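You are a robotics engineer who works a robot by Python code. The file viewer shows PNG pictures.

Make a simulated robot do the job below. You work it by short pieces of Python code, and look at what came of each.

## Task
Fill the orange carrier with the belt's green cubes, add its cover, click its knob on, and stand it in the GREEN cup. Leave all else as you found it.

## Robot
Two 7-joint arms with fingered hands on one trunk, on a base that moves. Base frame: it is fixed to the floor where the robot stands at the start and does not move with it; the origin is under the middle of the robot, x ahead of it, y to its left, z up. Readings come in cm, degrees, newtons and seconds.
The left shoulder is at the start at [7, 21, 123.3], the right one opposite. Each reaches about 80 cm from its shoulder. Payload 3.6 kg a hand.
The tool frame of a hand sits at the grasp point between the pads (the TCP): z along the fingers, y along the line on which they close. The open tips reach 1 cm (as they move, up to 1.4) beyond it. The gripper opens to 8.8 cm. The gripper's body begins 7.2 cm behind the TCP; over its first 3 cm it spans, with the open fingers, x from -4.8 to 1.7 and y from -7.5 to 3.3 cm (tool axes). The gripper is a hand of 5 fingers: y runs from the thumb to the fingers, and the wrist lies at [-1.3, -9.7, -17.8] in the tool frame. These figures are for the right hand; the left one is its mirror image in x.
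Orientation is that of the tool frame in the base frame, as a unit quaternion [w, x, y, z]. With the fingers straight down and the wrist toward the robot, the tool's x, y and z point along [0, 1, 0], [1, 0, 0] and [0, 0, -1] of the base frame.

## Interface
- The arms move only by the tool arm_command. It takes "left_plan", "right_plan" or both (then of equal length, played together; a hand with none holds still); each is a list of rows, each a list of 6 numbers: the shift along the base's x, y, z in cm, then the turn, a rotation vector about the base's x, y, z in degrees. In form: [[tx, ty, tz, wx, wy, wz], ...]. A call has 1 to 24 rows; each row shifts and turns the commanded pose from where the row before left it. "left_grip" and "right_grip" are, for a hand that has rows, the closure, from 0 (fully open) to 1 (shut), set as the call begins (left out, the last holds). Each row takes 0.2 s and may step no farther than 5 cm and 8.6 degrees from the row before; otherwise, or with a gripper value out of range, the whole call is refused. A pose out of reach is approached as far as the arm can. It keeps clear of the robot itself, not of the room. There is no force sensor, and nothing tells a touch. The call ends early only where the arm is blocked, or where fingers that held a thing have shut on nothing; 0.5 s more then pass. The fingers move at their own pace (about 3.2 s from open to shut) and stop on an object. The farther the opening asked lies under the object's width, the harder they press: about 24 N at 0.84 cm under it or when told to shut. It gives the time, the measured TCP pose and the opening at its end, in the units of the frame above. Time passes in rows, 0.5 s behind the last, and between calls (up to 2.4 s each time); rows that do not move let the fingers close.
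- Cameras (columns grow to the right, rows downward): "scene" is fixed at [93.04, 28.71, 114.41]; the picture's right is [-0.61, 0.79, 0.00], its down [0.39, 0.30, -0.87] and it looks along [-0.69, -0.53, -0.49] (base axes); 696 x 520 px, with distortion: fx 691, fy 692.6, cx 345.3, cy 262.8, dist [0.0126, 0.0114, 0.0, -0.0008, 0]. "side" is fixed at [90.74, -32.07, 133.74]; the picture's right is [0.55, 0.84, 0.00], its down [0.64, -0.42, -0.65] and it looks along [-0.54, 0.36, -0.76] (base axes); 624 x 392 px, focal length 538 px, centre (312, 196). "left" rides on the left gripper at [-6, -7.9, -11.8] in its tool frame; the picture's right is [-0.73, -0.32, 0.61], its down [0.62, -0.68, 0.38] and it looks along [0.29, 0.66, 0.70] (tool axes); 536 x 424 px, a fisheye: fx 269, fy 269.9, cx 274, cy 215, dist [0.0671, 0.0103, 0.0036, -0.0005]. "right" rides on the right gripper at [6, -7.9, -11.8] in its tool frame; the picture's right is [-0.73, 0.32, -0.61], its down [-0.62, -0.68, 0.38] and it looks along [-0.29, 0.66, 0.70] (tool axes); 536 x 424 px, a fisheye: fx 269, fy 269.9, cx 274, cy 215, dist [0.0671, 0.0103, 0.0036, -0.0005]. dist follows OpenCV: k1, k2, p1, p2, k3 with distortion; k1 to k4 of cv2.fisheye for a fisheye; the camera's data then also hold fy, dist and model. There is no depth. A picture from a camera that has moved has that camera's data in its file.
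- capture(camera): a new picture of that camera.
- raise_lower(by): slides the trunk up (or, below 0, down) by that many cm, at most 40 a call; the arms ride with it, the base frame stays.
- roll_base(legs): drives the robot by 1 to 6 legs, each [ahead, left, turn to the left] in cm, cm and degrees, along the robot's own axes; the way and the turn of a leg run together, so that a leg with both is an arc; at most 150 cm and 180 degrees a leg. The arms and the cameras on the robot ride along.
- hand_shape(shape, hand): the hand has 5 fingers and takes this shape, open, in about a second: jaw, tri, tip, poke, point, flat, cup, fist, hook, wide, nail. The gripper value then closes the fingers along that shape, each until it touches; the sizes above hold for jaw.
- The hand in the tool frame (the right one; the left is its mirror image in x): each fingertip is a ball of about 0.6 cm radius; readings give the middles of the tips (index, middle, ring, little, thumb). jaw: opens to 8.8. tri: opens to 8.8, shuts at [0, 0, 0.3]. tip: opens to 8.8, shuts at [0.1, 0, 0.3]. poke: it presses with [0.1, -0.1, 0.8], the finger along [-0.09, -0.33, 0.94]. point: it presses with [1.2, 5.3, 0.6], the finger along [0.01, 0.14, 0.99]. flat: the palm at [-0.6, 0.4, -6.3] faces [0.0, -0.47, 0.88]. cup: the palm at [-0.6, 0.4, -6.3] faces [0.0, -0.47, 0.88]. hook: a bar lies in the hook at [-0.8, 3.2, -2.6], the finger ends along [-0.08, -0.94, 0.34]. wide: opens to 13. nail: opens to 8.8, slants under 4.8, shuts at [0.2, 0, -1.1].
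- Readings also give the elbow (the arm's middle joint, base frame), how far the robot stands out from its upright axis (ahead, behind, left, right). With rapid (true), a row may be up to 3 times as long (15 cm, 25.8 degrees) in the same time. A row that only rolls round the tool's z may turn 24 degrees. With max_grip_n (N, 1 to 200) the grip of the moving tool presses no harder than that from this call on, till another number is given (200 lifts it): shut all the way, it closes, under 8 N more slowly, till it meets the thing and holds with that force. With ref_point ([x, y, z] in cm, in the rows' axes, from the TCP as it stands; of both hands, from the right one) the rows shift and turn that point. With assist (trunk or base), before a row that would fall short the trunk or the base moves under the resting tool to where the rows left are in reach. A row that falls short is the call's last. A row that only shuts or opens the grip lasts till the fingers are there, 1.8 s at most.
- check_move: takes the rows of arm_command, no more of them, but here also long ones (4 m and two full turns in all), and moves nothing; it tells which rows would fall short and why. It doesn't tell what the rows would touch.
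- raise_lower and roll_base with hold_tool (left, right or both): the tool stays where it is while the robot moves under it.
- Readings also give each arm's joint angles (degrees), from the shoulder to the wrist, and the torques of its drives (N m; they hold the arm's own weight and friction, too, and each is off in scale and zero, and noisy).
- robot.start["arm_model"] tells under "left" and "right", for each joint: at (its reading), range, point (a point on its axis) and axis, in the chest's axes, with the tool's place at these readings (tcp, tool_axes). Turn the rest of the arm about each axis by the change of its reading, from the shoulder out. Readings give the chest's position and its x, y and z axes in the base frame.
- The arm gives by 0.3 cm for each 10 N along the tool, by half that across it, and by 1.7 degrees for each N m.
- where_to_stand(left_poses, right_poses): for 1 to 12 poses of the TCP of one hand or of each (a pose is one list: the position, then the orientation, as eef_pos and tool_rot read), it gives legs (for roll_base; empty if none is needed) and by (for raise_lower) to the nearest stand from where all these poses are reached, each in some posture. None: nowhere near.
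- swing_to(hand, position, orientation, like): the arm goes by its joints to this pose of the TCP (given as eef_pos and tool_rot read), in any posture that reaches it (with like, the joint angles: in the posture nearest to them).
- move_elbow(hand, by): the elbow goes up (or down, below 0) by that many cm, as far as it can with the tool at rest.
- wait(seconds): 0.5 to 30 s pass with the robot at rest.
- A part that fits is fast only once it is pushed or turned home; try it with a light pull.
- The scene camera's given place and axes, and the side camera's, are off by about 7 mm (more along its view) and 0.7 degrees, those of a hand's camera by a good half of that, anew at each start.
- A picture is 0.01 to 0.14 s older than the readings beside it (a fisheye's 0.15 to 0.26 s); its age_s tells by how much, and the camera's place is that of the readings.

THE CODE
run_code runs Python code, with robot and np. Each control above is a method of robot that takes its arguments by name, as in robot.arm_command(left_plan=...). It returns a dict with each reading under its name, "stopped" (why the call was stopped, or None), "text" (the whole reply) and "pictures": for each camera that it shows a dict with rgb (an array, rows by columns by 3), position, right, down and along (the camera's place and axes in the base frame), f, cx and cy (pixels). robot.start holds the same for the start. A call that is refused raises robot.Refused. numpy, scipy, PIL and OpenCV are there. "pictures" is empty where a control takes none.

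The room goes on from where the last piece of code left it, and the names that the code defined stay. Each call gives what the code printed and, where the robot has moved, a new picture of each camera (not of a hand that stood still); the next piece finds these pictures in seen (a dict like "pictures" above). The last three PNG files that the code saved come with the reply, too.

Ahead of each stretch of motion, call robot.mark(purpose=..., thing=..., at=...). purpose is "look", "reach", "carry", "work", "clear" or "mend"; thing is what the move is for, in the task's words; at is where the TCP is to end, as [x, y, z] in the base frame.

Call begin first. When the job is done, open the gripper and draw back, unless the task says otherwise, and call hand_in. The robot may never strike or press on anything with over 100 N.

Request:
begin()

```text
The code runs in /workdir/runs/start0.
t: 0.0
left_eef_pos: [45.87, 11.25, 84.19]
left_tool_rot: [-0.001, 0.707, 0.707, 0.0]
left_opening: 8.77
left_shape: jaw
left_fingertips: [[-0.48, 4.92, 0.19], [0.92, 4.98, 0.32], [2.33, 5.03, 0.03], [3.54, 4.74, -1.57], [-0.01, -5.0, 0.17]]
left_joint angles: [10.8, 23.3, -36.5, 115.3, 1.3, -80.8, 42.2]
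left_joint torques: [7.82, 0.83, 2.93, 5.2, -0.27, 0.32, 0.04]
left_elbow: [14.81, 31.7, 95.38]
right_eef_pos: [43.45, -36.7, 85.95]
right_tool_rot: [0.0, 0.707, 0.707, 0.0]
right_opening: 8.77
right_shape: jaw
right_fingertips: [[0.43, 4.97, 0.23], [-0.95, 5.08, 0.26], [-2.31, 5.01, 0.02], [-3.6, 4.78, -1.64], [0.0, -4.98, 0.15]]
right_joint angles: [-5.5, 73.8, -22.0, 115.2, 35.4, -43.9, 46.4]
right_joint torques: [4.69, 8.81, 4.43, 2.46, -0.26, 0.45, 0.02]
right_elbow: [8.99, -50.2, 113.25]
trunk travel left (down, up): [-76.8, 17.2]
robot x, y, heading: [0.05, 0.15, 0.1]
stands out: [52.2, 26.7, 38.7, 57.6]
chest position: [0.29, -0.18, 123.14]
chest axes: [[1.0, 0.0, -0.0017], [0.0, 1.0, 0.001], [0.0017, -0.001, 1.0]]
at 0 s; pictures: scene, right, left, side
```

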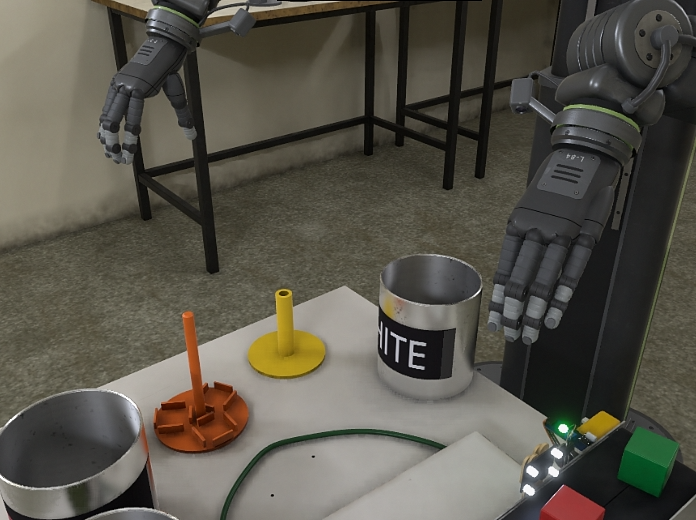

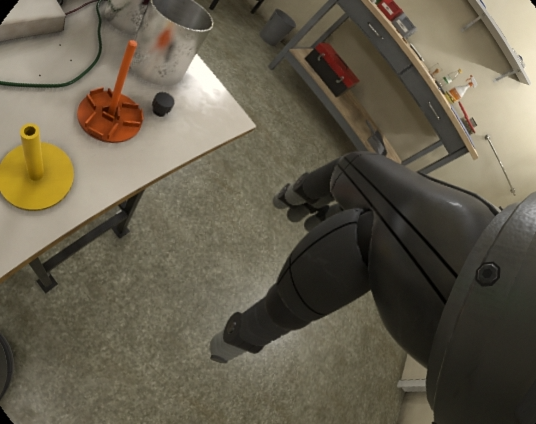

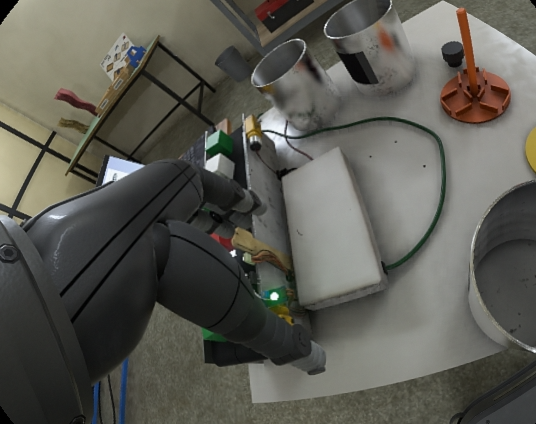

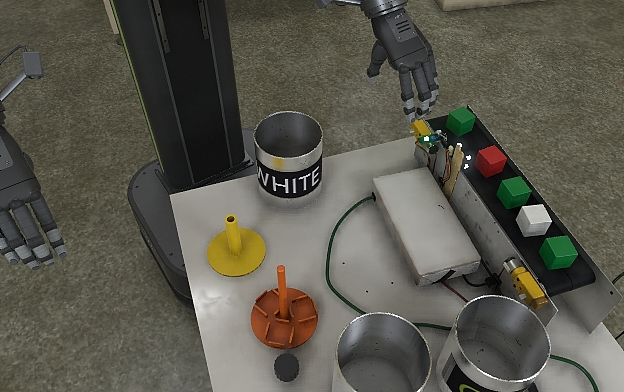

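```python
from PIL import Image
import cv2, json
S=robot.start
print(S.keys())
P0=S['pictures']
for k,p in P0.items():
    print(k,{a:(b if a!='rgb' else b.shape) for a,b in p.items()})
    Image.fromarray(p['rgb']).save(f'{k}0.png')
print(S['arm_model'])
def zoom(p,box,s=4,name='z.png'):
    im=Image.fromarray(p['rgb'] if isinstance(p,dict) else p).crop(box)
    im=im.resize((int(im.width*s),int(im.height*s)),Image.BICUBIC); im.save(name)
zoom(P0['side'],(190,200,380,392),5,'a.png')
zoom(P0['scene'],(130,270,350,470),5,'b.png')
zoom(P0['side'],(380,80,624,392),4,'c.png')
```

```text
dict_keys(['stopped', 'text', 't', 'left_eef_pos', 'left_tool_rot', 'left_opening', 'left_shape', 'left_fingertips', 'left_joint angles', 'left_joint torques', 'left_elbow', 'right_eef_pos', 'right_tool_rot', 'right_opening', 'right_shape', 'right_fingertips', 'right_joint angles', 'right_joint torques', 'right_elbow', 'trunk travel left (down, up)', 'robot x, y, heading', 'stands out', 'chest position', 'chest axes', 'pictures', 'arm_model'])
scene {'position': array([ 93.04,  28.71, 114.41]), 'right': array([-0.6083,  0.7937,  0.    ]), 'down': array([ 0.391 ,  0.2997, -0.8702]), 'along': array([-0.6907, -0.5293, -0.4927]), 'f': 691.0, 'cx': 345.3, 'cy': 262.8, 'fy': 692.6, 'dist': array([ 0.0126,  0.0114,  0.    , -0.0008,  0.    ]), 'model': 'radial', 'age_s': 0.071, 'rgb': (520, 696, 3)}
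right {'position': array([ 35.31, -30.87,  97.64]), 'right': array([ 0.3233, -0.726 ,  0.6068]), 'down': array([-0.6821, -0.6234, -0.3824]), 'along': array([ 0.6559, -0.2904, -0.6968]), 'f': 269.0, 'cx': 274.0, 'cy': 215.0, 'fy': 269.9, 'dist': array([ 0.0671,  0.0103,  0.0036, -0.0005]), 'model': 'fisheye', 'age_s': 0.164, 'rgb': (424, 536, 3)}
left {'position': array([37.91,  5.2 , 95.91]), 'right': array([-0.3223, -0.7253, -0.6083]), 'down': array([-0.6827,  0.6233, -0.3814]), 'along': array([ 0.6557,  0.2924, -0.696 ]), 'f': 269.0, 'cx': 274.0, 'cy': 215.0, 'fy': 269.9, 'dist': array([ 0.0671,  0.0103,  0.0036, -0.0005]), 'model': 'fisheye', 'age_s': 0.211, 'rgb': (424, 536, 3)}
side {'position': array([ 90.74, -32.07, 133.74]), 'right': array([0.5478, 0.8366, 0.    ]), 'down': array([ 0.6359, -0.4165, -0.6497]), 'along': array([-0.5435,  0.356 , -0.7602]), 'f': 538.5, 'cx': 312.0, 'cy': 196.0, 'age_s': 0.117, 'rgb': (392, 624, 3)}
{'left': {'at': [10.81, 23.29, -36.52, 115.3, 1.27, -80.83, 42.21], 'range': [[-66.0, 170.0], [-23.0, 147.0], [-147.0, 147.0], [2.0, 144.0], [-164.0, 164.0], [-81.0, 81.0], [-172.0, 172.0]], 'point': [[6.79, 14.36, 0.01], [6.79, 21.15, 0.0], [8.39, 24.79, -8.3], [14.55, 31.66, -27.9], [22.38, 25.85, -27.44], [35.83, 12.72, -21.21], [39.15, 12.72, -25.6]], 'axis': [[0.0, -1.0, 0.001], [0.9819, 0.0002, 0.1893], [-0.1739, -0.3945, 0.9023], [-0.5242, -0.7386, -0.4239], [-0.6794, 0.6628, -0.3147], [-0.5354, -0.7412, -0.405], [-0.6035, 0.0003, 0.7973]], 'slides': [False, False, False, False, False, False, False], 'tcp': [45.56, 11.45, -38.97], 'tool_axes': [[-0.0004, 1.0, -0.0007], [1.0, 0.0004, 0.0022], [0.0022, -0.0007, -1.0]]}, 'right': {'at': [-5.54, 73.77, -21.98, 115.16, 35.44, -43.95, 46.39], 'range': [[-66.0, 170.0], [-23.0, 147.0], [-147.0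, 147.0], [2.0, 144.0], [-164.0, 164.0], [-81.0, 81.0], [-172.0, 172.0]], 'point': [[6.79, -14.11, 0.04], [6.79, -20.9, 0.05], [6.55, -29.74, -2.5], [8.57, -50.06, -9.76], [17.2, -47.78, -13.7], [33.36, -37.83, -19.36], [36.68, -37.83, -23.74]], 'axis': [[0.0, -1.0, 0.001], [-0.9955, 0.0001, 0.0949], [-0.0265, -0.9604, -0.2773], [0.457, -0.2583, 0.8511], [0.816, 0.5026, -0.2856], [0.5776, -0.6888, 0.438], [0.6037, -0.0006, -0.7972]], 'slides': [False, False, False, False, False, False, False], 'tcp': [43.09, -36.58, -37.12], 'tool_axes': [[-0.0006, 1.0, -0.0013], [1.0, 0.0006, 0.0024], [0.0024, -0.0013, -1.0]]}}
at 0 s; pictures: a.png, b.png, c.png
```

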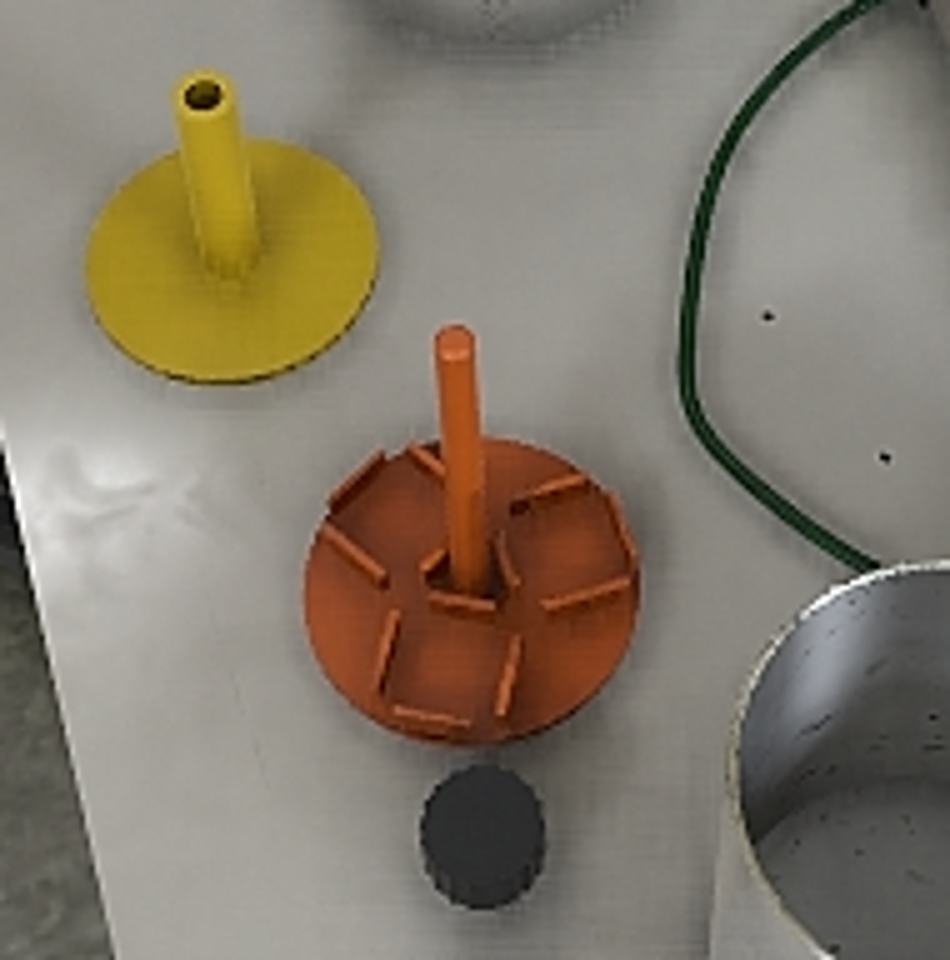

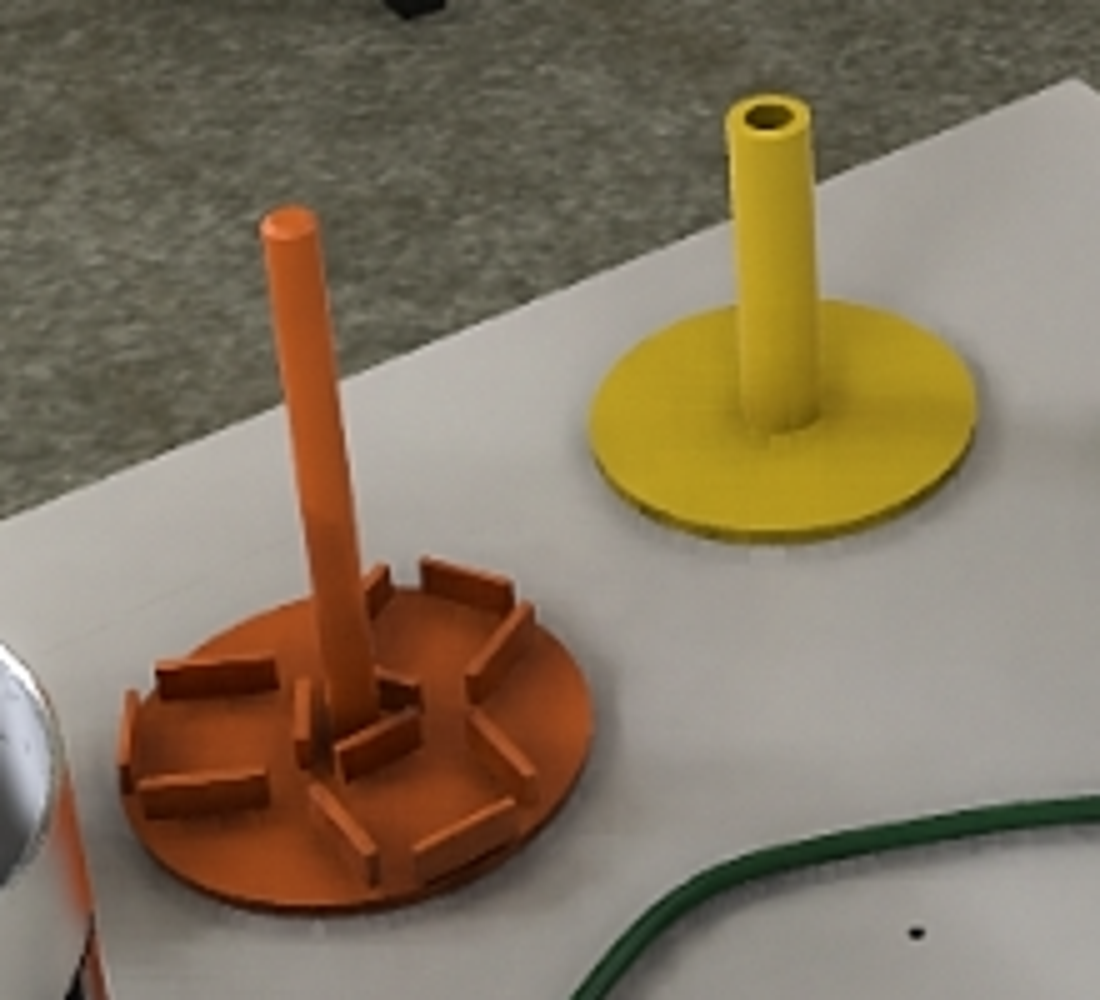

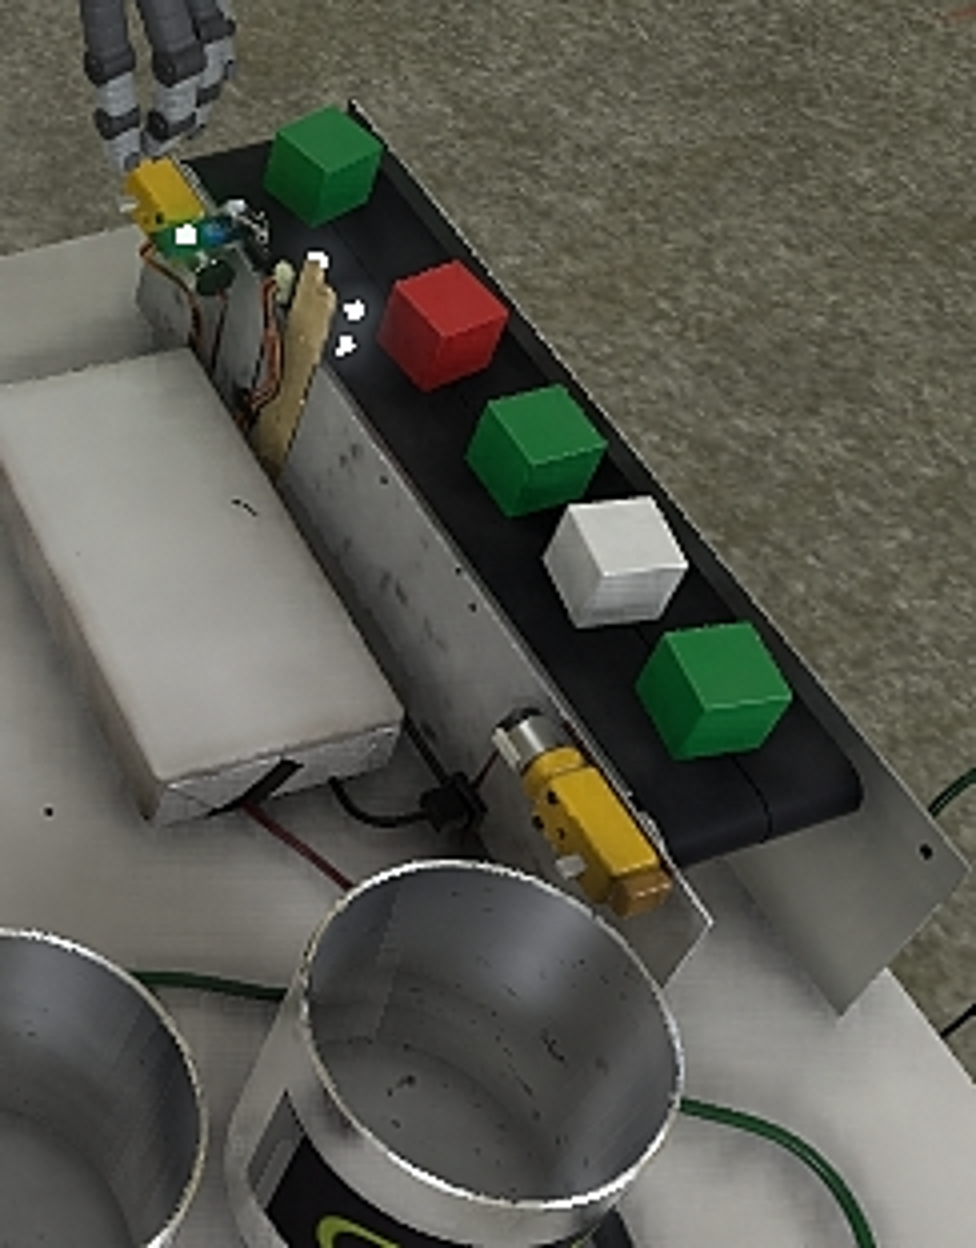

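```python
zoom(P0['right'],(0,0,260,220),5,'a.png')
zoom(P0['left'],(190,0,536,200),4,'b.png')
zoom(P0['side'],(320,280,580,392),5,'c.png')
```

```text
at 0 s; pictures: a.png, b.png, c.png
```

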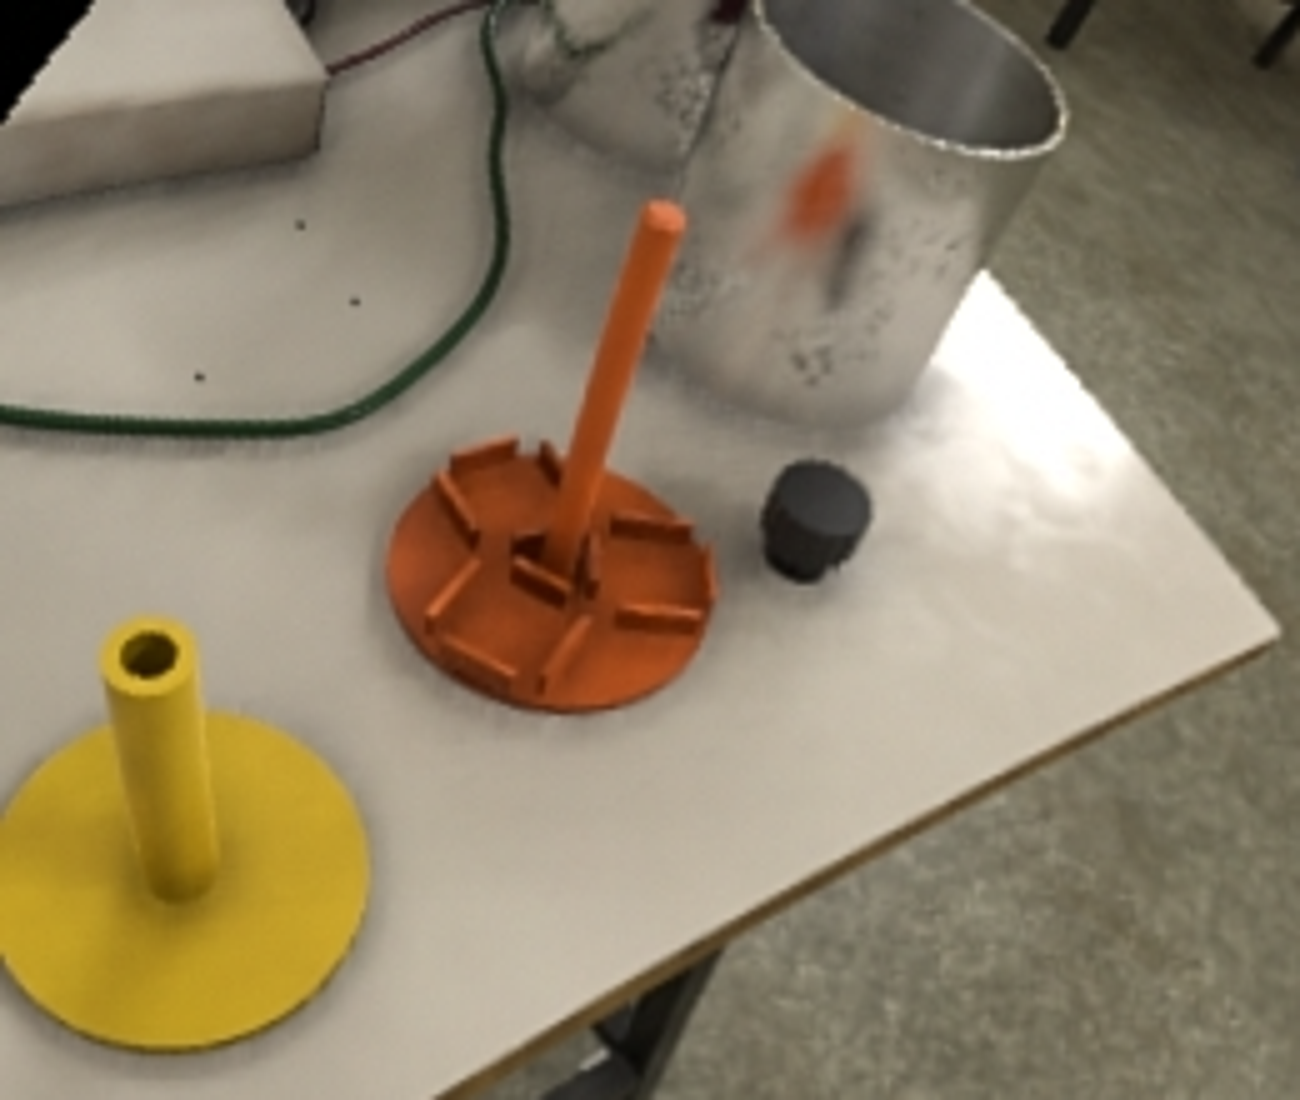

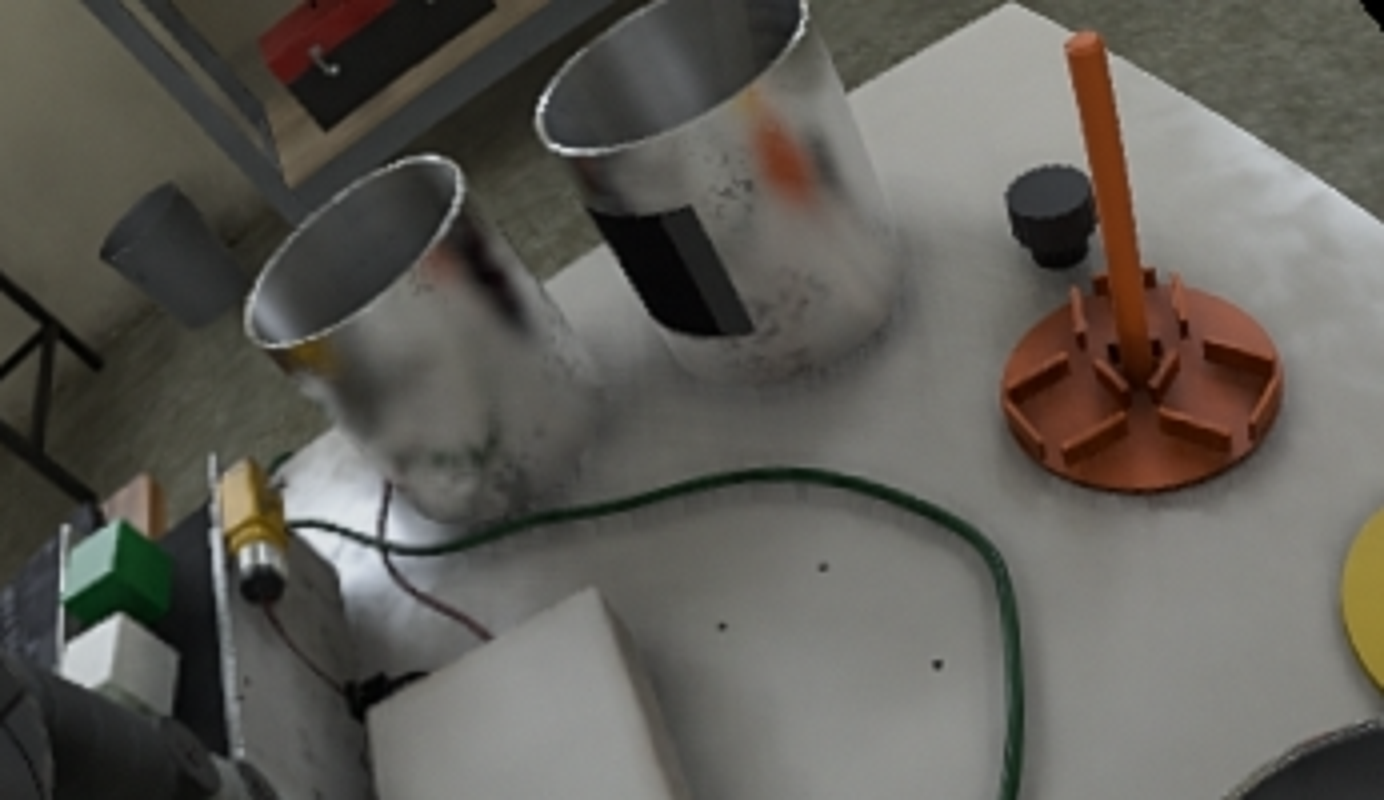

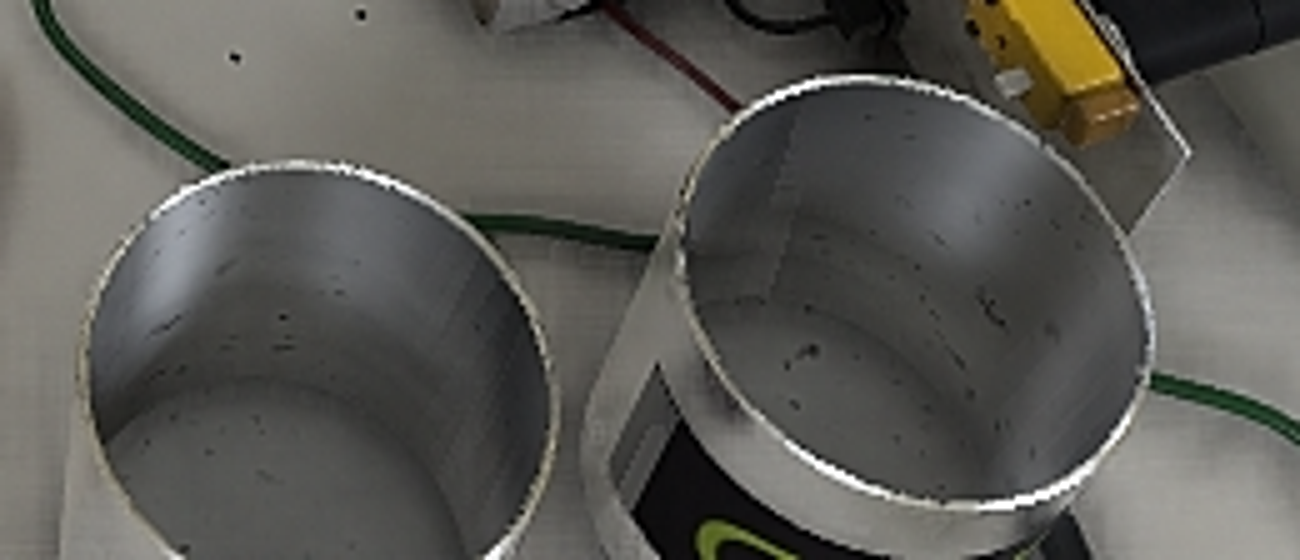

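```python
from scipy.spatial.transform import Rotation as Rot
from scipy.optimize import least_squares
from PIL import ImageDraw
np.set_printoptions(precision=2,suppress=True,linewidth=150)
def camR(p):
    R=np.array([p['right'],p['down'],p['along']],float).T
    u,s,vt=np.linalg.svd(R); return u@vt
def proj(p,X):
    X=np.atleast_2d(np.array(X,float)); c=(X-np.array(p['position']))@camR(p)
    f=p['f']; fy=p.get('fy',f); m=p.get('model')
    if m=='fisheye':
        r=np.hypot(c[:,0],c[:,1]); th=np.arctan2(r,c[:,2]); k=p['dist']
        td=th*(1+k[0]*th**2+k[1]*th**4+k[2]*th**6+k[3]*th**8); x=c[:,0]/np.maximum(r,1e-9)*td; y=c[:,1]/np.maximum(r,1e-9)*td
    else:
        x=c[:,0]/c[:,2]; y=c[:,1]/c[:,2]
        if m=='radial':
            k1,k2,p1,p2,k3=p['dist']; r2=x*x+y*y; g=1+k1*r2+k2*r2**2+k3*r2**3
            x,y=x*g+2*p1*x*y+p2*(r2+2*x*x), y*g+p1*(r2+2*y*y)+2*p2*x*y
    return np.c_[f*x+p['cx'],fy*y+p['cy']]
def ray(p,uv):
    f=p['f']; fy=p.get('fy',f); m=p.get('model')
    x=(uv[0]-p['cx'])/f; y=(uv[1]-p['cy'])/fy
    if m=='fisheye':
        td=np.hypot(x,y); th=td; k=p['dist']
        for _ in range(30): th=td/(1+k[0]*th**2+k[1]*th**4+k[2]*th**6+k[3]*th**8)
        d=np.array([x/td*np.sin(th),y/td*np.sin(th),np.cos(th)])
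    else:
        if m=='radial':
            x,y=cv2.undistortPoints(np.array([[[x,y]]],float),np.eye(3),np.array(p['dist']))[0,0]
        d=np.array([x,y,1.]); d/=np.linalg.norm(d)
    return np.array(p['position'],float),camR(p)@d
def tri(obs):
    A=np.zeros((3,3)); b=np.zeros(3)
    for p,uv in obs:
        o,d=ray(p,uv); M=np.eye(3)-np.outer(d,d); A+=M; b+=M@o
    X=np.linalg.solve(A,b)
    return X,[np.round(proj(p,X)[0]-uv,1) for p,uv in obs]
def onz(p,uv,z):
    o,d=ray(p,uv); return o+d*(z-o[2])/d[2]
def gz(p,box,s=8,name='a.png',step=10,pts=None,lines=None,gamma=1.0):
    a=p['rgb']
    if gamma!=1: a=(255*(a/255.)**gamma).astype(np.uint8)
    im=Image.fromarray(a).crop(box); im=im.resize((int(im.width*s),int(im.height*s)),Image.BICUBIC)
    d=ImageDraw.Draw(im)
    if step:
        for x in range((box[0]//step+1)*step,box[2],step):
            d.line([((x-box[0])*s,0),((x-box[0])*s,8)],fill=(0,255,255)); d.text(((x-box[0])*s-8,10),str(x),fill=(0,255,255))
        for y in range((box[1]//step+1)*step,box[3],step):
            d.line([(0,(y-box[1])*s),(8,(y-box[1])*s)],fill=(0,255,255)); d.text((10,(y-box[1])*s-5),str(y),fill=(0,255,255))
    if pts is not None:
        for u,v in proj(p,pts):
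            x=(u-box[0])*s;y=(v-box[1])*s; d.ellipse([x-2,y-2,x+2,y+2],fill=(0,255,255))
    if lines is not None:
        for L in lines:
            q=(proj(p,L)-np.array(box[:2]))*s; d.line([tuple(x) for x in q],fill=(0,255,255))
    if name: im.save(name)
    return im
F={
'rod':{'side':(281,268.6),'scene':(188,314.6),'right':(132.6,43.2),'left':(461,10.75)},
'tube':{'side':(190+203/5,200+94/5),'scene':(130+769/5,270+116/5),'right':(30,131)},
'd1':{'side':(190+768/5,200+316/5),'scene':(130+917/5,270+933/5),'right':(199/5,377/5),'left':(190+937/4,664/4)},
'd2':{'side':(190+885/5,200+457/5),'scene':(273,495.5),'right':(354/5,301/5),'left':(190+823/4,567/4)},
'd3':{'side':(380+48/4,80+811/4),'right':(300/5,225/5),'left':(190+722/4,626/4)},
'knob':{'side':(190+483/5,200+828/5),'right':(820/5,497/5),'left':(190+1050/4,192/4)},
'tc1':{'right':(1280/5,632/5),'left':(190+1012/4,2/4)},
'tc2':{'side':(170,194.5),'scene':(130+1075/5,270+78/5)},
}
for k,o in F.items():
    print(k,*tri([(P0[c],np.array(uv)) for c,uv in o.items()]))
gz(P0['scene'],(490,390,696,520),6,'a.png')
gz(P0['left'],(180,100,400,410),4,'b.png')
gz(P0['scene'],(0,380,220,520),5,'c.png')
```

```text
rod [ 58.93 -15.51  78.55] [array([ 1.4, -0.5]), array([ 3.7, -2.4]), array([3.3, 3.1]), array([-1.7,  0.3])]
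tube [ 45.58 -15.85  74.18] [array([1.8, 0.1]), array([ 2.6, -2.3]), array([3.8, 2.3])]
d1 [56.03 -3.25 65.78] [array([ 2.3, -0. ]), array([ 2.1, -3.2]), array([1.4, 2.6]), array([-0.5, -0.6])]
d2 [61.85 -3.16 65.78] [array([ 2.9, -0.1]), array([ 2. , -3.9]), array([1.2, 2.6]), array([-0.3, -0.3])]
d3 [62.52  0.68 66.05] [array([ 2. , -1.7]), array([0.5, 1.7]), array([ 0.7, -0.9])]
knob [ 65.69 -19.19  68.65] [array([ 1.9, -2.6]), array([1.7, 2.5]), array([-0.9, -0.3])]
tc1 [ 79.73 -32.38  66.12] [array([-0.6,  0.6]), array([-0.5, -0.7])]
tc2 [ 29.31 -19.94  65.75] [array([0.4, 1.8]), array([ 1.4, -1.8])]
at 0 s; pictures: a.png, b.png, c.png
```

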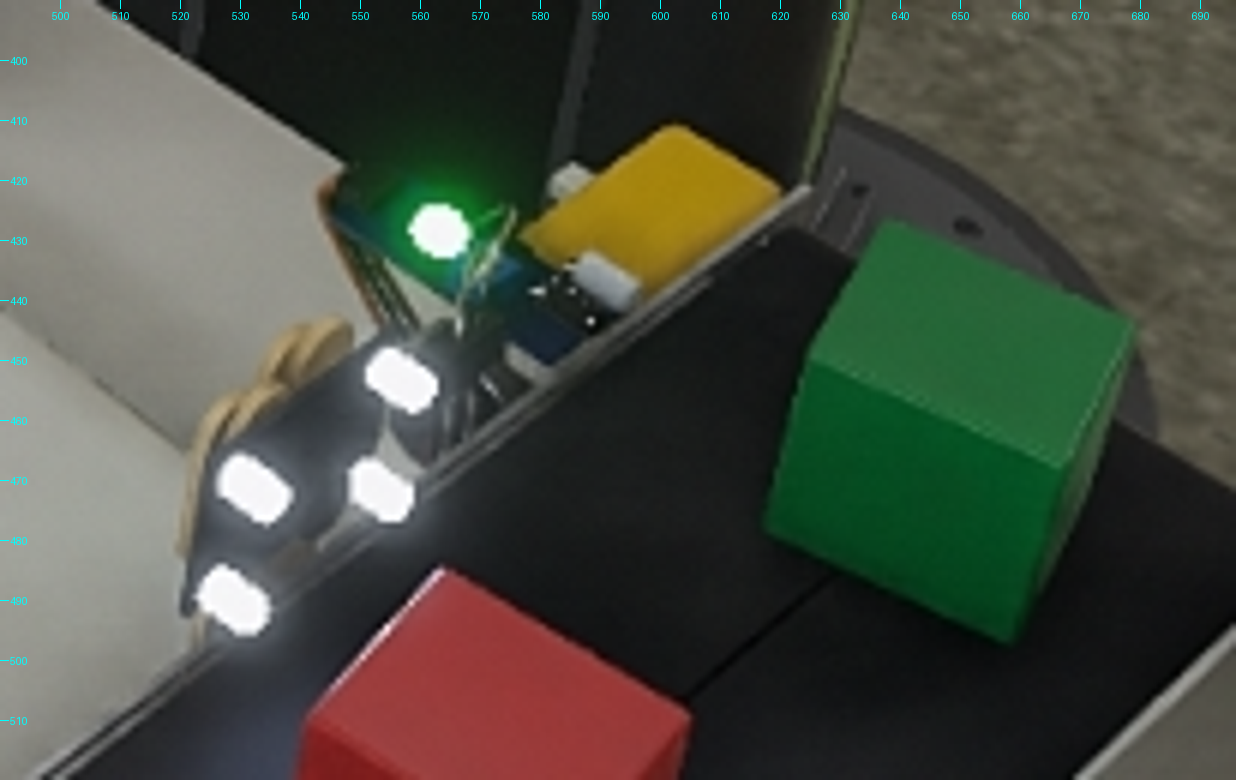

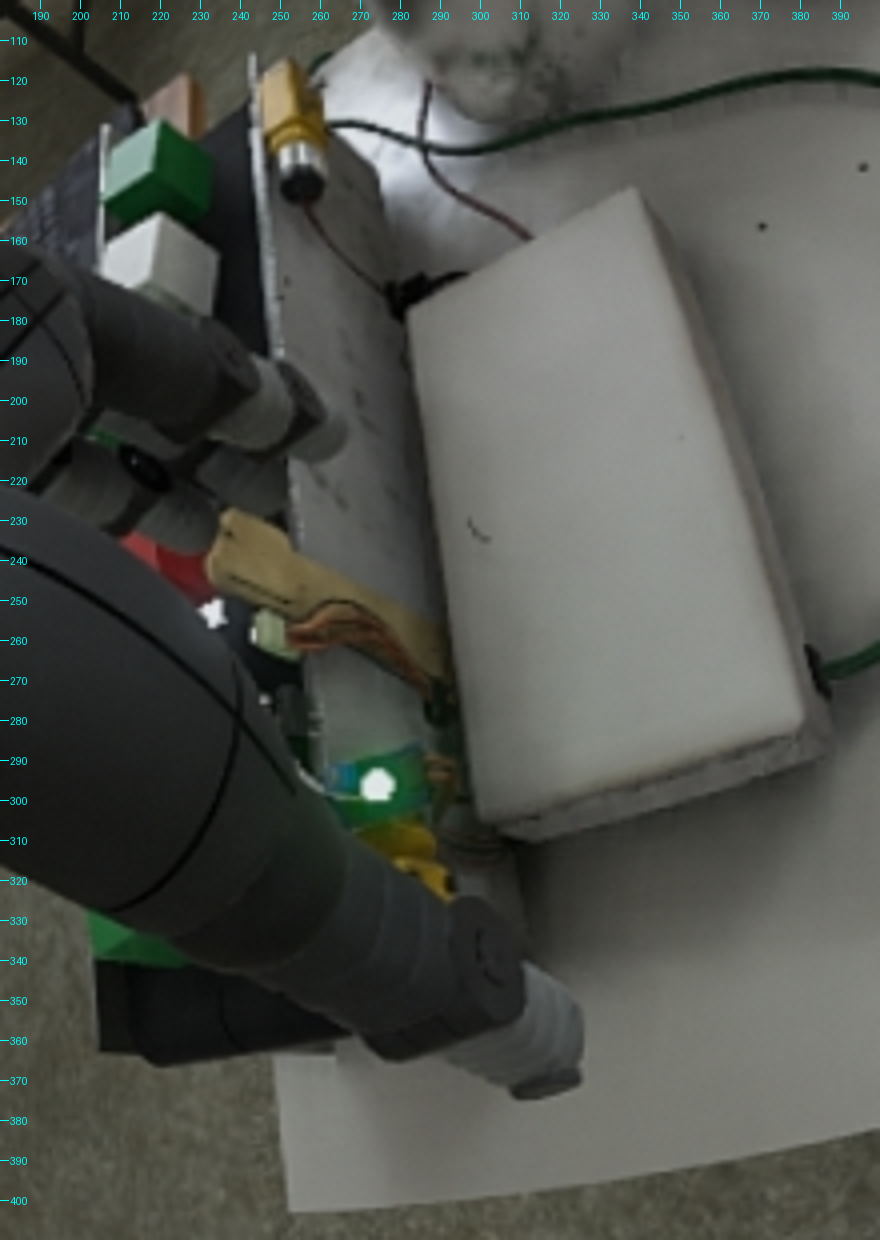

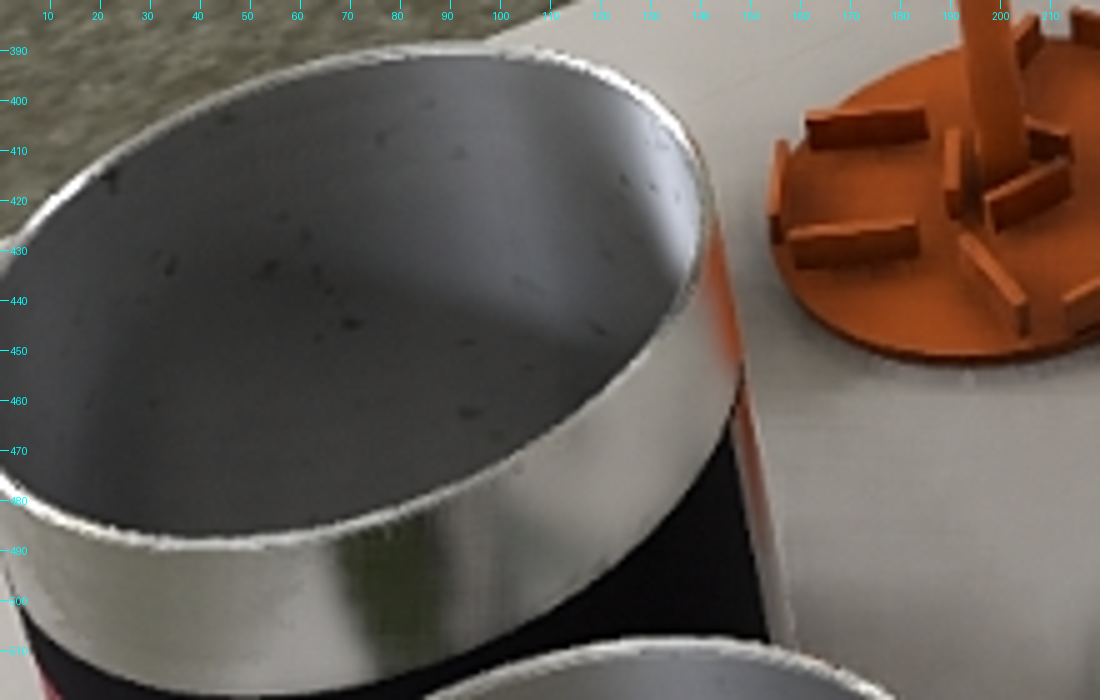

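```python
def cap(c,n=1):
    ps=[robot.capture(camera=c) for _ in range(n)]
    p=dict(ps[-1]['pictures'][c]); 
    p['rgbf']=np.mean([q['pictures'][c]['rgb'].astype(float) for q in ps],0)
    p['rgb']=np.round(p['rgbf']).astype(np.uint8); p['cam']=c
    p['read']={k:v for k,v in ps[-1].items() if k!='pictures'}
    return p
A0={c:cap(c,4) for c in ['scene','side','left','right']}
print(A0['left']['read']['text'])
for c in A0: print(c,np.abs(A0[c]['rgbf']-P0[c]['rgb']).mean(),A0[c]['position'])
gz(A0['side'],(400,95,540,215),8,'a.png')
gz(A0['side'],(480,170,620,300),8,'b.png')
gz(A0['side'],(350,0,470,130),8,'c.png',gamma=0.7)
```

```text
taken
scene 0.6812138502063071 [ 93.04  28.71 114.41]
side 0.6759859993676958 [ 90.74 -32.07 133.74]
left 16.240244092039802 [37.91  5.2  95.91]
right 7.498542077349104 [ 35.31 -30.87  97.64]
at 0 s; pictures: a.png, b.png, c.png
```

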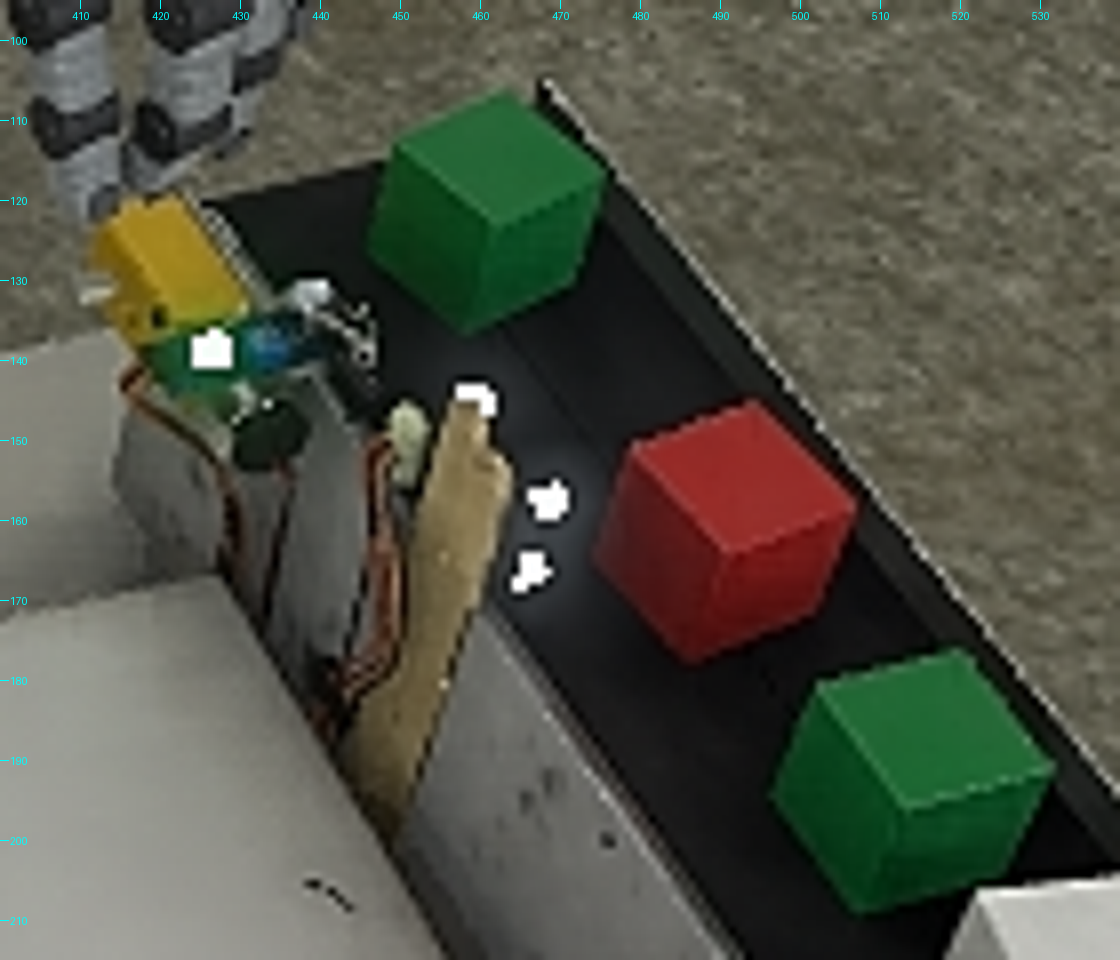

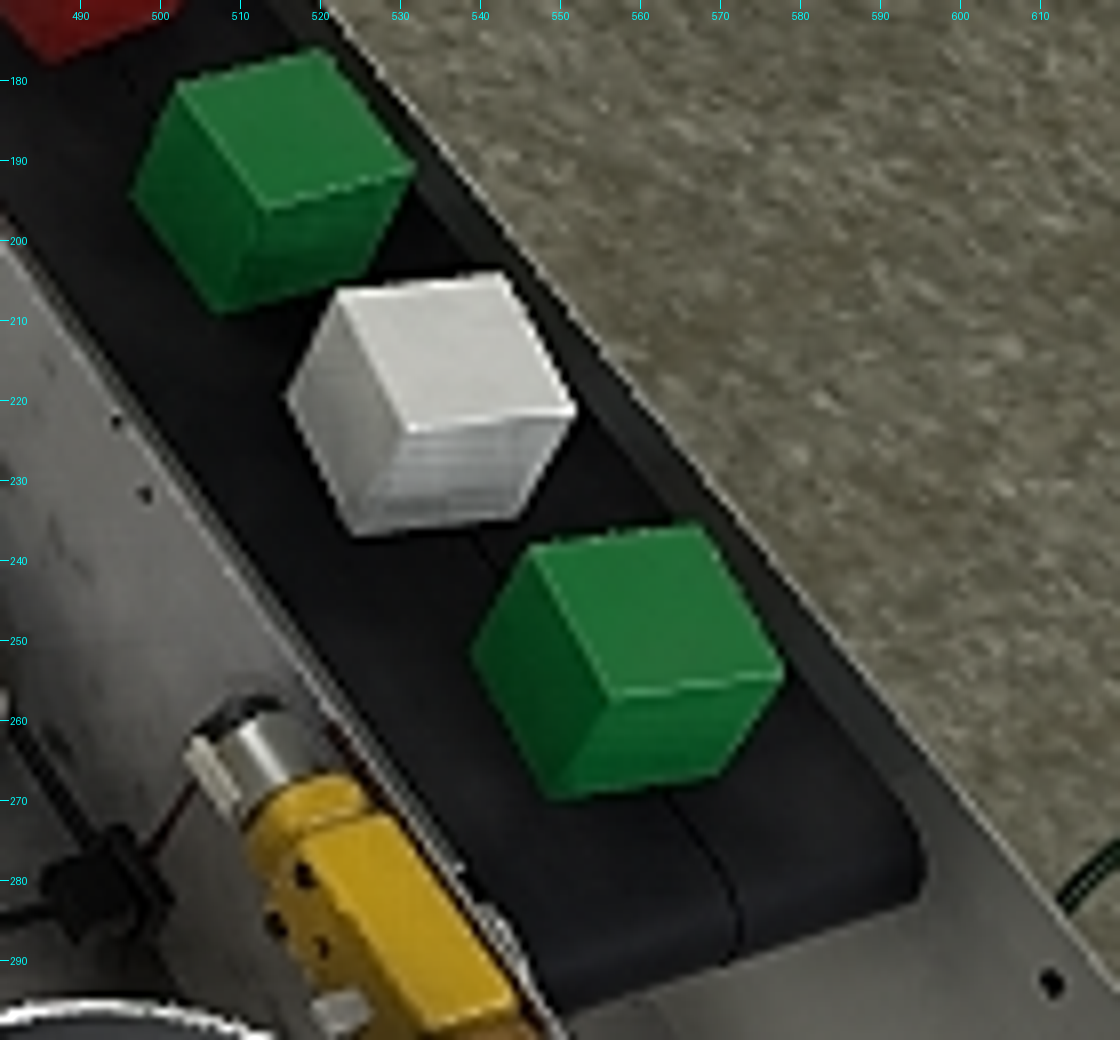

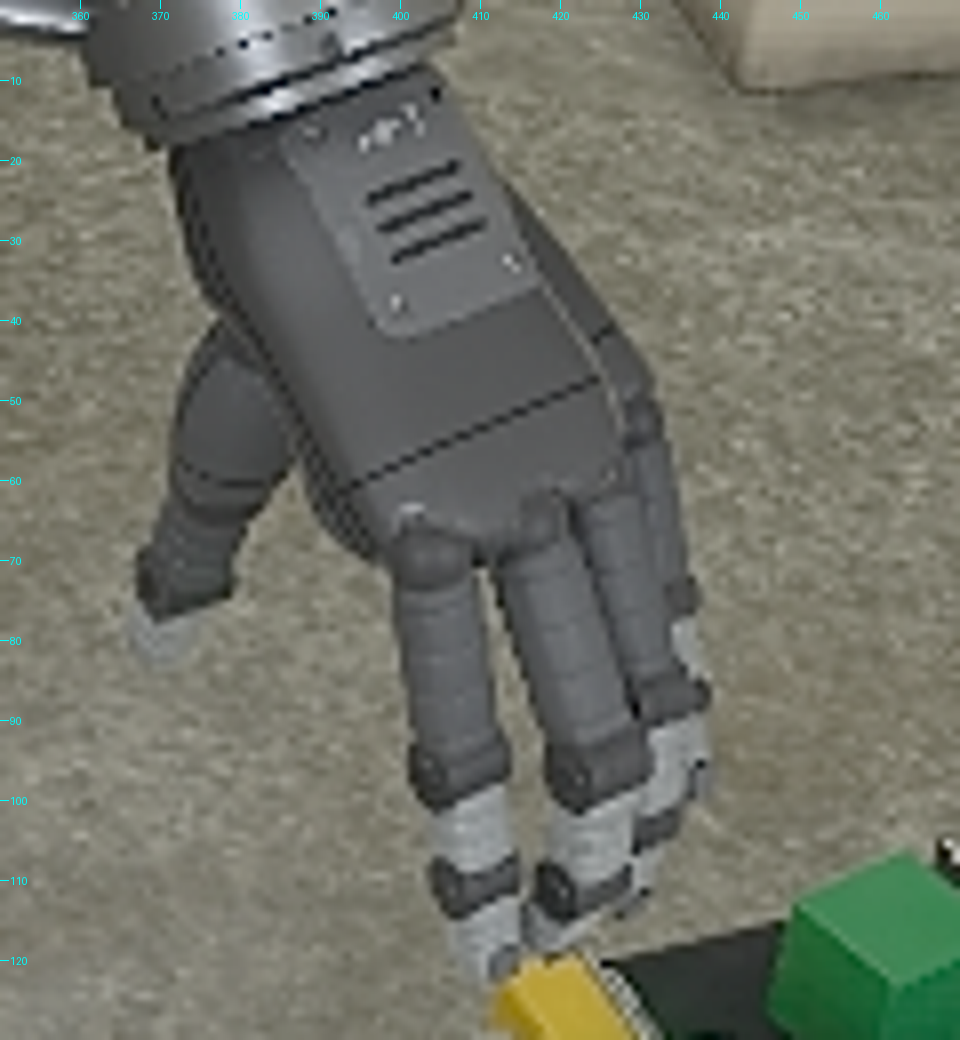

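```python
from scipy.ndimage import map_coordinates, gaussian_filter
PAR={}; PRI={}
def addp(n,v,sig,mean=None):
    v=np.atleast_1d(np.array(v,float)); PAR[n]=v.copy(); PRI[n]=(v.copy() if mean is None else np.array(mean,float),np.ones_like(v)*sig)
for c in ['scene','side']: addp('c_'+c,np.zeros(6),[.4,.4,.7,.45,.45,.45])
for c in ['left','right']: addp('c_'+c,np.zeros(6),[.25,.25,.3,.25,.25,.25])
IM={}
def addim(n,p):
    p=dict(p); p['id']=n; p['R0']=camR(p); IM[n]=p
    if 'rgbf' not in p: p['rgbf']=p['rgb'].astype(float)
    if p['cam'] in('left','right'): addp('i_'+n,np.zeros(6),[.04,.04,.04,.08,.08,.08])
    return p
def cc(p,Q=None):
    Q=Q or PAR
    if isinstance(p,str): p=IM[p]
    d=Q['c_'+p['cam']].copy()
    if 'i_'+p.get('id','') in Q: d=d+Q['i_'+p['id']]
    R=p['R0'] if 'R0' in p else camR(p); q=dict(p); q['position']=np.array(p['position'])+R@d[:3]
    R2=R@Rot.from_rotvec(np.radians(d[3:])).as_matrix(); q['right'],q['down'],q['along']=R2.T
    return q
for c in A0: addim(c+'0',A0[c])
PO=[] # (img, fn, uv, sig)
def addpt(name,obs,sig=0.6,z=None):
    X,_=tri([(cc(i),np.array(uv)) for i,uv in obs.items()]) if name not in PAR else (PAR[name],0)
    if name not in PAR: addp(name,X,20)
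    fn=(lambda Q,n=name:Q[n]) if z is None else (lambda Q,n=name:np.r_[Q[n][:2],Q[z][0]])
    for i,uv in obs.items(): PO.append((i,fn,np.array(uv,float),sig,name))
addp('zt',66,2); addp('zb',75,5); addp('s',2.8,1)
for k in ['d1','d2','d3','tc1','tc2']: addpt(k,{c+'0':uv for c,uv in F[k].items()},0.4 if k[0]=='d' else 0.8,z='zt')
addpt('led',{'side0':(400+211/8,95+348/8),'scene0':(490+439/6,390+230/6),'left0':(180+377/4,100+785/4)})
addpt('bx1',{'side0':(380+190/4,80+348/4),'left0':(180+481/4,100+822/4)},1.2)
addpt('bx2',{'side0':(380+402/4,80+715/4),'left0':(180+408/4,100+312/4)},1.2)
addpt('bx3',{'side0':(380+160/4,80+783/4),'left0':(180+634/4,100+187/4),'right0':(65,15)},1.5)
def Rz(a): return Rot.from_euler('z',a,degrees=True).as_matrix()
def cubept(Q,n,sg):
    x,y,a=Q[n]; s=Q['s'][0]
    return np.array([x,y,Q['zb'][0]+s/2])+Rz(a)@np.array(sg)*s/2
order=[(-1,-1,1),(-1,1,1),(1,1,1),(1,-1,1),(-1,-1,-1),(1,-1,-1),(1,1,-1)]
def cubeobs(n,img,box,s,pts):
    for sg,q in zip(order,pts):
        if q: PO.append((img,lambda Q,n=n,sg=sg:cubept(Q,n,sg),np.array(box)+np.array(q)/s,0.5,n))
for n,x in zip(['G1','R','G2','W','G3'],[44,53,58,62,67]): addp(n,[x,15,-10],50)
cubeobs('G1','side0',(400,95),8,[(393,145),(505,89),(607,175),(491,224),(366,250),(466,335),(577,283)])
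cubeobs('G1','scene0',(490,390),6,[(885,219),(1138,323),(1061,467),(808,359),None,(763,526),(1012,645)])
cubeobs('R','side0',(400,95),8,[(631,443),(752,399),(858,505),(731,553),(593,555),(692,664),(815,616)])
cubeobs('R','scene0',(490,390),6,[(442,566),(692,715),None,(307,717)])
cubeobs('G2','side0',(400,95),8,[(817,682),(961,648),(1055,770),(906,810),(770,797),(858,915),(1003,877)])
cubeobs('W','side0',(480,170),8,[(337,289),(500,271),(577,409),(409,431),(286,400),(352,539),(515,520)])
cubeobs('G3','side0',(480,170),8,[(529,545),(695,521),(785,671),(612,695),(471,654),(549,802),(718,775)])
EO=[] # dicts: img, fn(Q,campos)->(X,T), kind, m, n, ok
def solve(names=None,po=None,eo=None,verbose=True):
    po=PO if po is None else po; eo=EO if eo is None else eo
    names=names or list(PAR); idx=np.cumsum([0]+[len(PAR[n]) for n in names])
    imgs=set([o[0] for o in po]+[e['img'] for e in eo])
    def unpack(x):
        Q=dict(PAR)
        for i,n in enumerate(names): Q[n]=x[idx[i]:idx[i+1]]
        return Q
    rob=lambda r: np.sign(r)*np.sqrt(2*(np.sqrt(1+r*r)-1))
    def res(x):
        Q=unpack(x); C={i:cc(i,Q) for i in imgs}; r=[(Q[n]-PRI[n][0])/PRI[n][1] for n in names]
        for i in imgs:
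            oo=[o for o in po if o[0]==i]
            if oo: r.append(rob((proj(C[i],[o[1](Q) for o in oo])-np.array([o[2] for o in oo]))/np.array([o[3] for o in oo])[:,None]).ravel())
        for e in eo:
            if not e['ok'].any(): continue
            X,T=e['fn'](Q,C[e['img']]['position']); ok=e['ok']
            d=((proj(C[e['img']],X[ok])-e['m'][ok])*e['n'][ok]).sum(1); e['res']=d
            u=d/0.4; r.append(np.sign(u)*np.sqrt(np.log1p(u*u))*e.get('w',0.6))
        return np.concatenate(r)
    x0=np.concatenate([PAR[n] for n in names]); s=least_squares(res,x0,method='lm',max_nfev=25*len(x0),ftol=1e-5)
    PAR.update(unpack(s.x)); res(s.x)
    sd=np.sqrt(np.diag(np.linalg.pinv(s.jac.T@s.jac)))
    if verbose:
        print('cost',s.cost,len(s.fun))
        for i,n in enumerate(names):
            if verbose is True or n in verbose: print(n,PAR[n],'+-',sd[idx[i]:idx[i+1]])
addp('car',[58.9,-15.5],20); addp('rodh',12.5,2); addp('cov',[45.6,-15.8],20); addp('tubh',8,2); addp('knb',[65.7,-19.2],20); addp('knh',2.7,2)
for c,uv in F['rod'].items(): PO.append((c+'0',lambda Q:np.r_[Q['car'],Q['zt']+Q['rodh']],np.array(uv),0.6,'rod'))
for c,uv in F['tube'].items(): PO.append((c+'0',lambda Q:np.r_[Q['cov'],Q['zt']+Q['tubh']],np.array(uv),0.3,'tube'))
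for c,uv in F['knob'].items(): PO.append((c+'0',lambda Q:np.r_[Q['knb'],Q['zt']+Q['knh']],np.array(uv),1,'knob'))
solve()
```

```text
cost 20.40370736175852 248
c_scene [ 0.02 -0.01  0.54  0.12  0.41  0.28] +- [0.27 0.25 0.43 0.16 0.2  0.2 ]
c_side [-0.01 -0.33 -0.19 -0.05  0.33 -0.25] +- [0.28 0.27 0.42 0.19 0.21 0.18]
c_left [-0.08  0.05  0.25 -0.02  0.03 -0.14] +- [0.19 0.2  0.2  0.2  0.21 0.19]
c_right [ 0.13  0.08  0.06 -0.1  -0.11 -0.11] +- [0.2  0.21 0.21 0.19 0.19 0.18]
i_left0 [-0.    0.    0.   -0.    0.   -0.01] +- [0.04 0.04 0.04 0.08 0.08 0.08]
i_right0 [ 0.    0.    0.   -0.01 -0.01 -0.01] +- [0.04 0.04 0.04 0.08 0.08 0.08]
zt [65.91] +- [0.27]
zb [75.05] +- [0.26]
s [2.95] +- [0.02]
d1 [55.95 -3.02 65.78] +- [ 0.21  0.2  20.  ]
d2 [61.75 -2.94 65.78] +- [ 0.22  0.2  20.  ]
d3 [62.62  0.98 66.05] +- [ 0.23  0.21 20.  ]
tc1 [ 80.05 -32.44  66.12] +- [ 0.39  0.28 20.  ]
tc2 [ 29.2  -19.39  65.75] +- [ 0.28  0.24 20.  ]
led [49.03 17.28 75.65] +- [0.21 0.25 0.25]
bx1 [49.65 18.39 69.09] +- [0.24 0.32 0.39]
bx2 [67.76 12.73 69.16] +- [0.29 0.28 0.34]
bx3 [65.11  3.56 69.07] +- [0.28 0.26 0.33]
G1 [49.6  23.78 -0.83] +- [0.23 0.28 0.55]
R [58.55 21.34 -7.34] +- [0.23 0.27 0.58]
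G2 [ 64.81  19.61 -15.26] +- [0.24 0.26 0.9 ]
W [ 69.77  18.1  -24.7 ] +- [0.26 0.26 0.87]
G3 [ 75.13  16.72 -23.19] +- [0.27 0.26 0.81]
car [ 58.8  -15.23] +- [0.21 0.19]
rodh [12.71] +- [0.1]
cov [ 45.41 -15.58] +- [0.19 0.19]
tubh [8.26] +- [0.09]
knb [ 65.81 -19.  ] +- [0.25 0.21]
knh [2.61] +- [0.15]
at 0 s; pictures: none, as the robot has not moved
```

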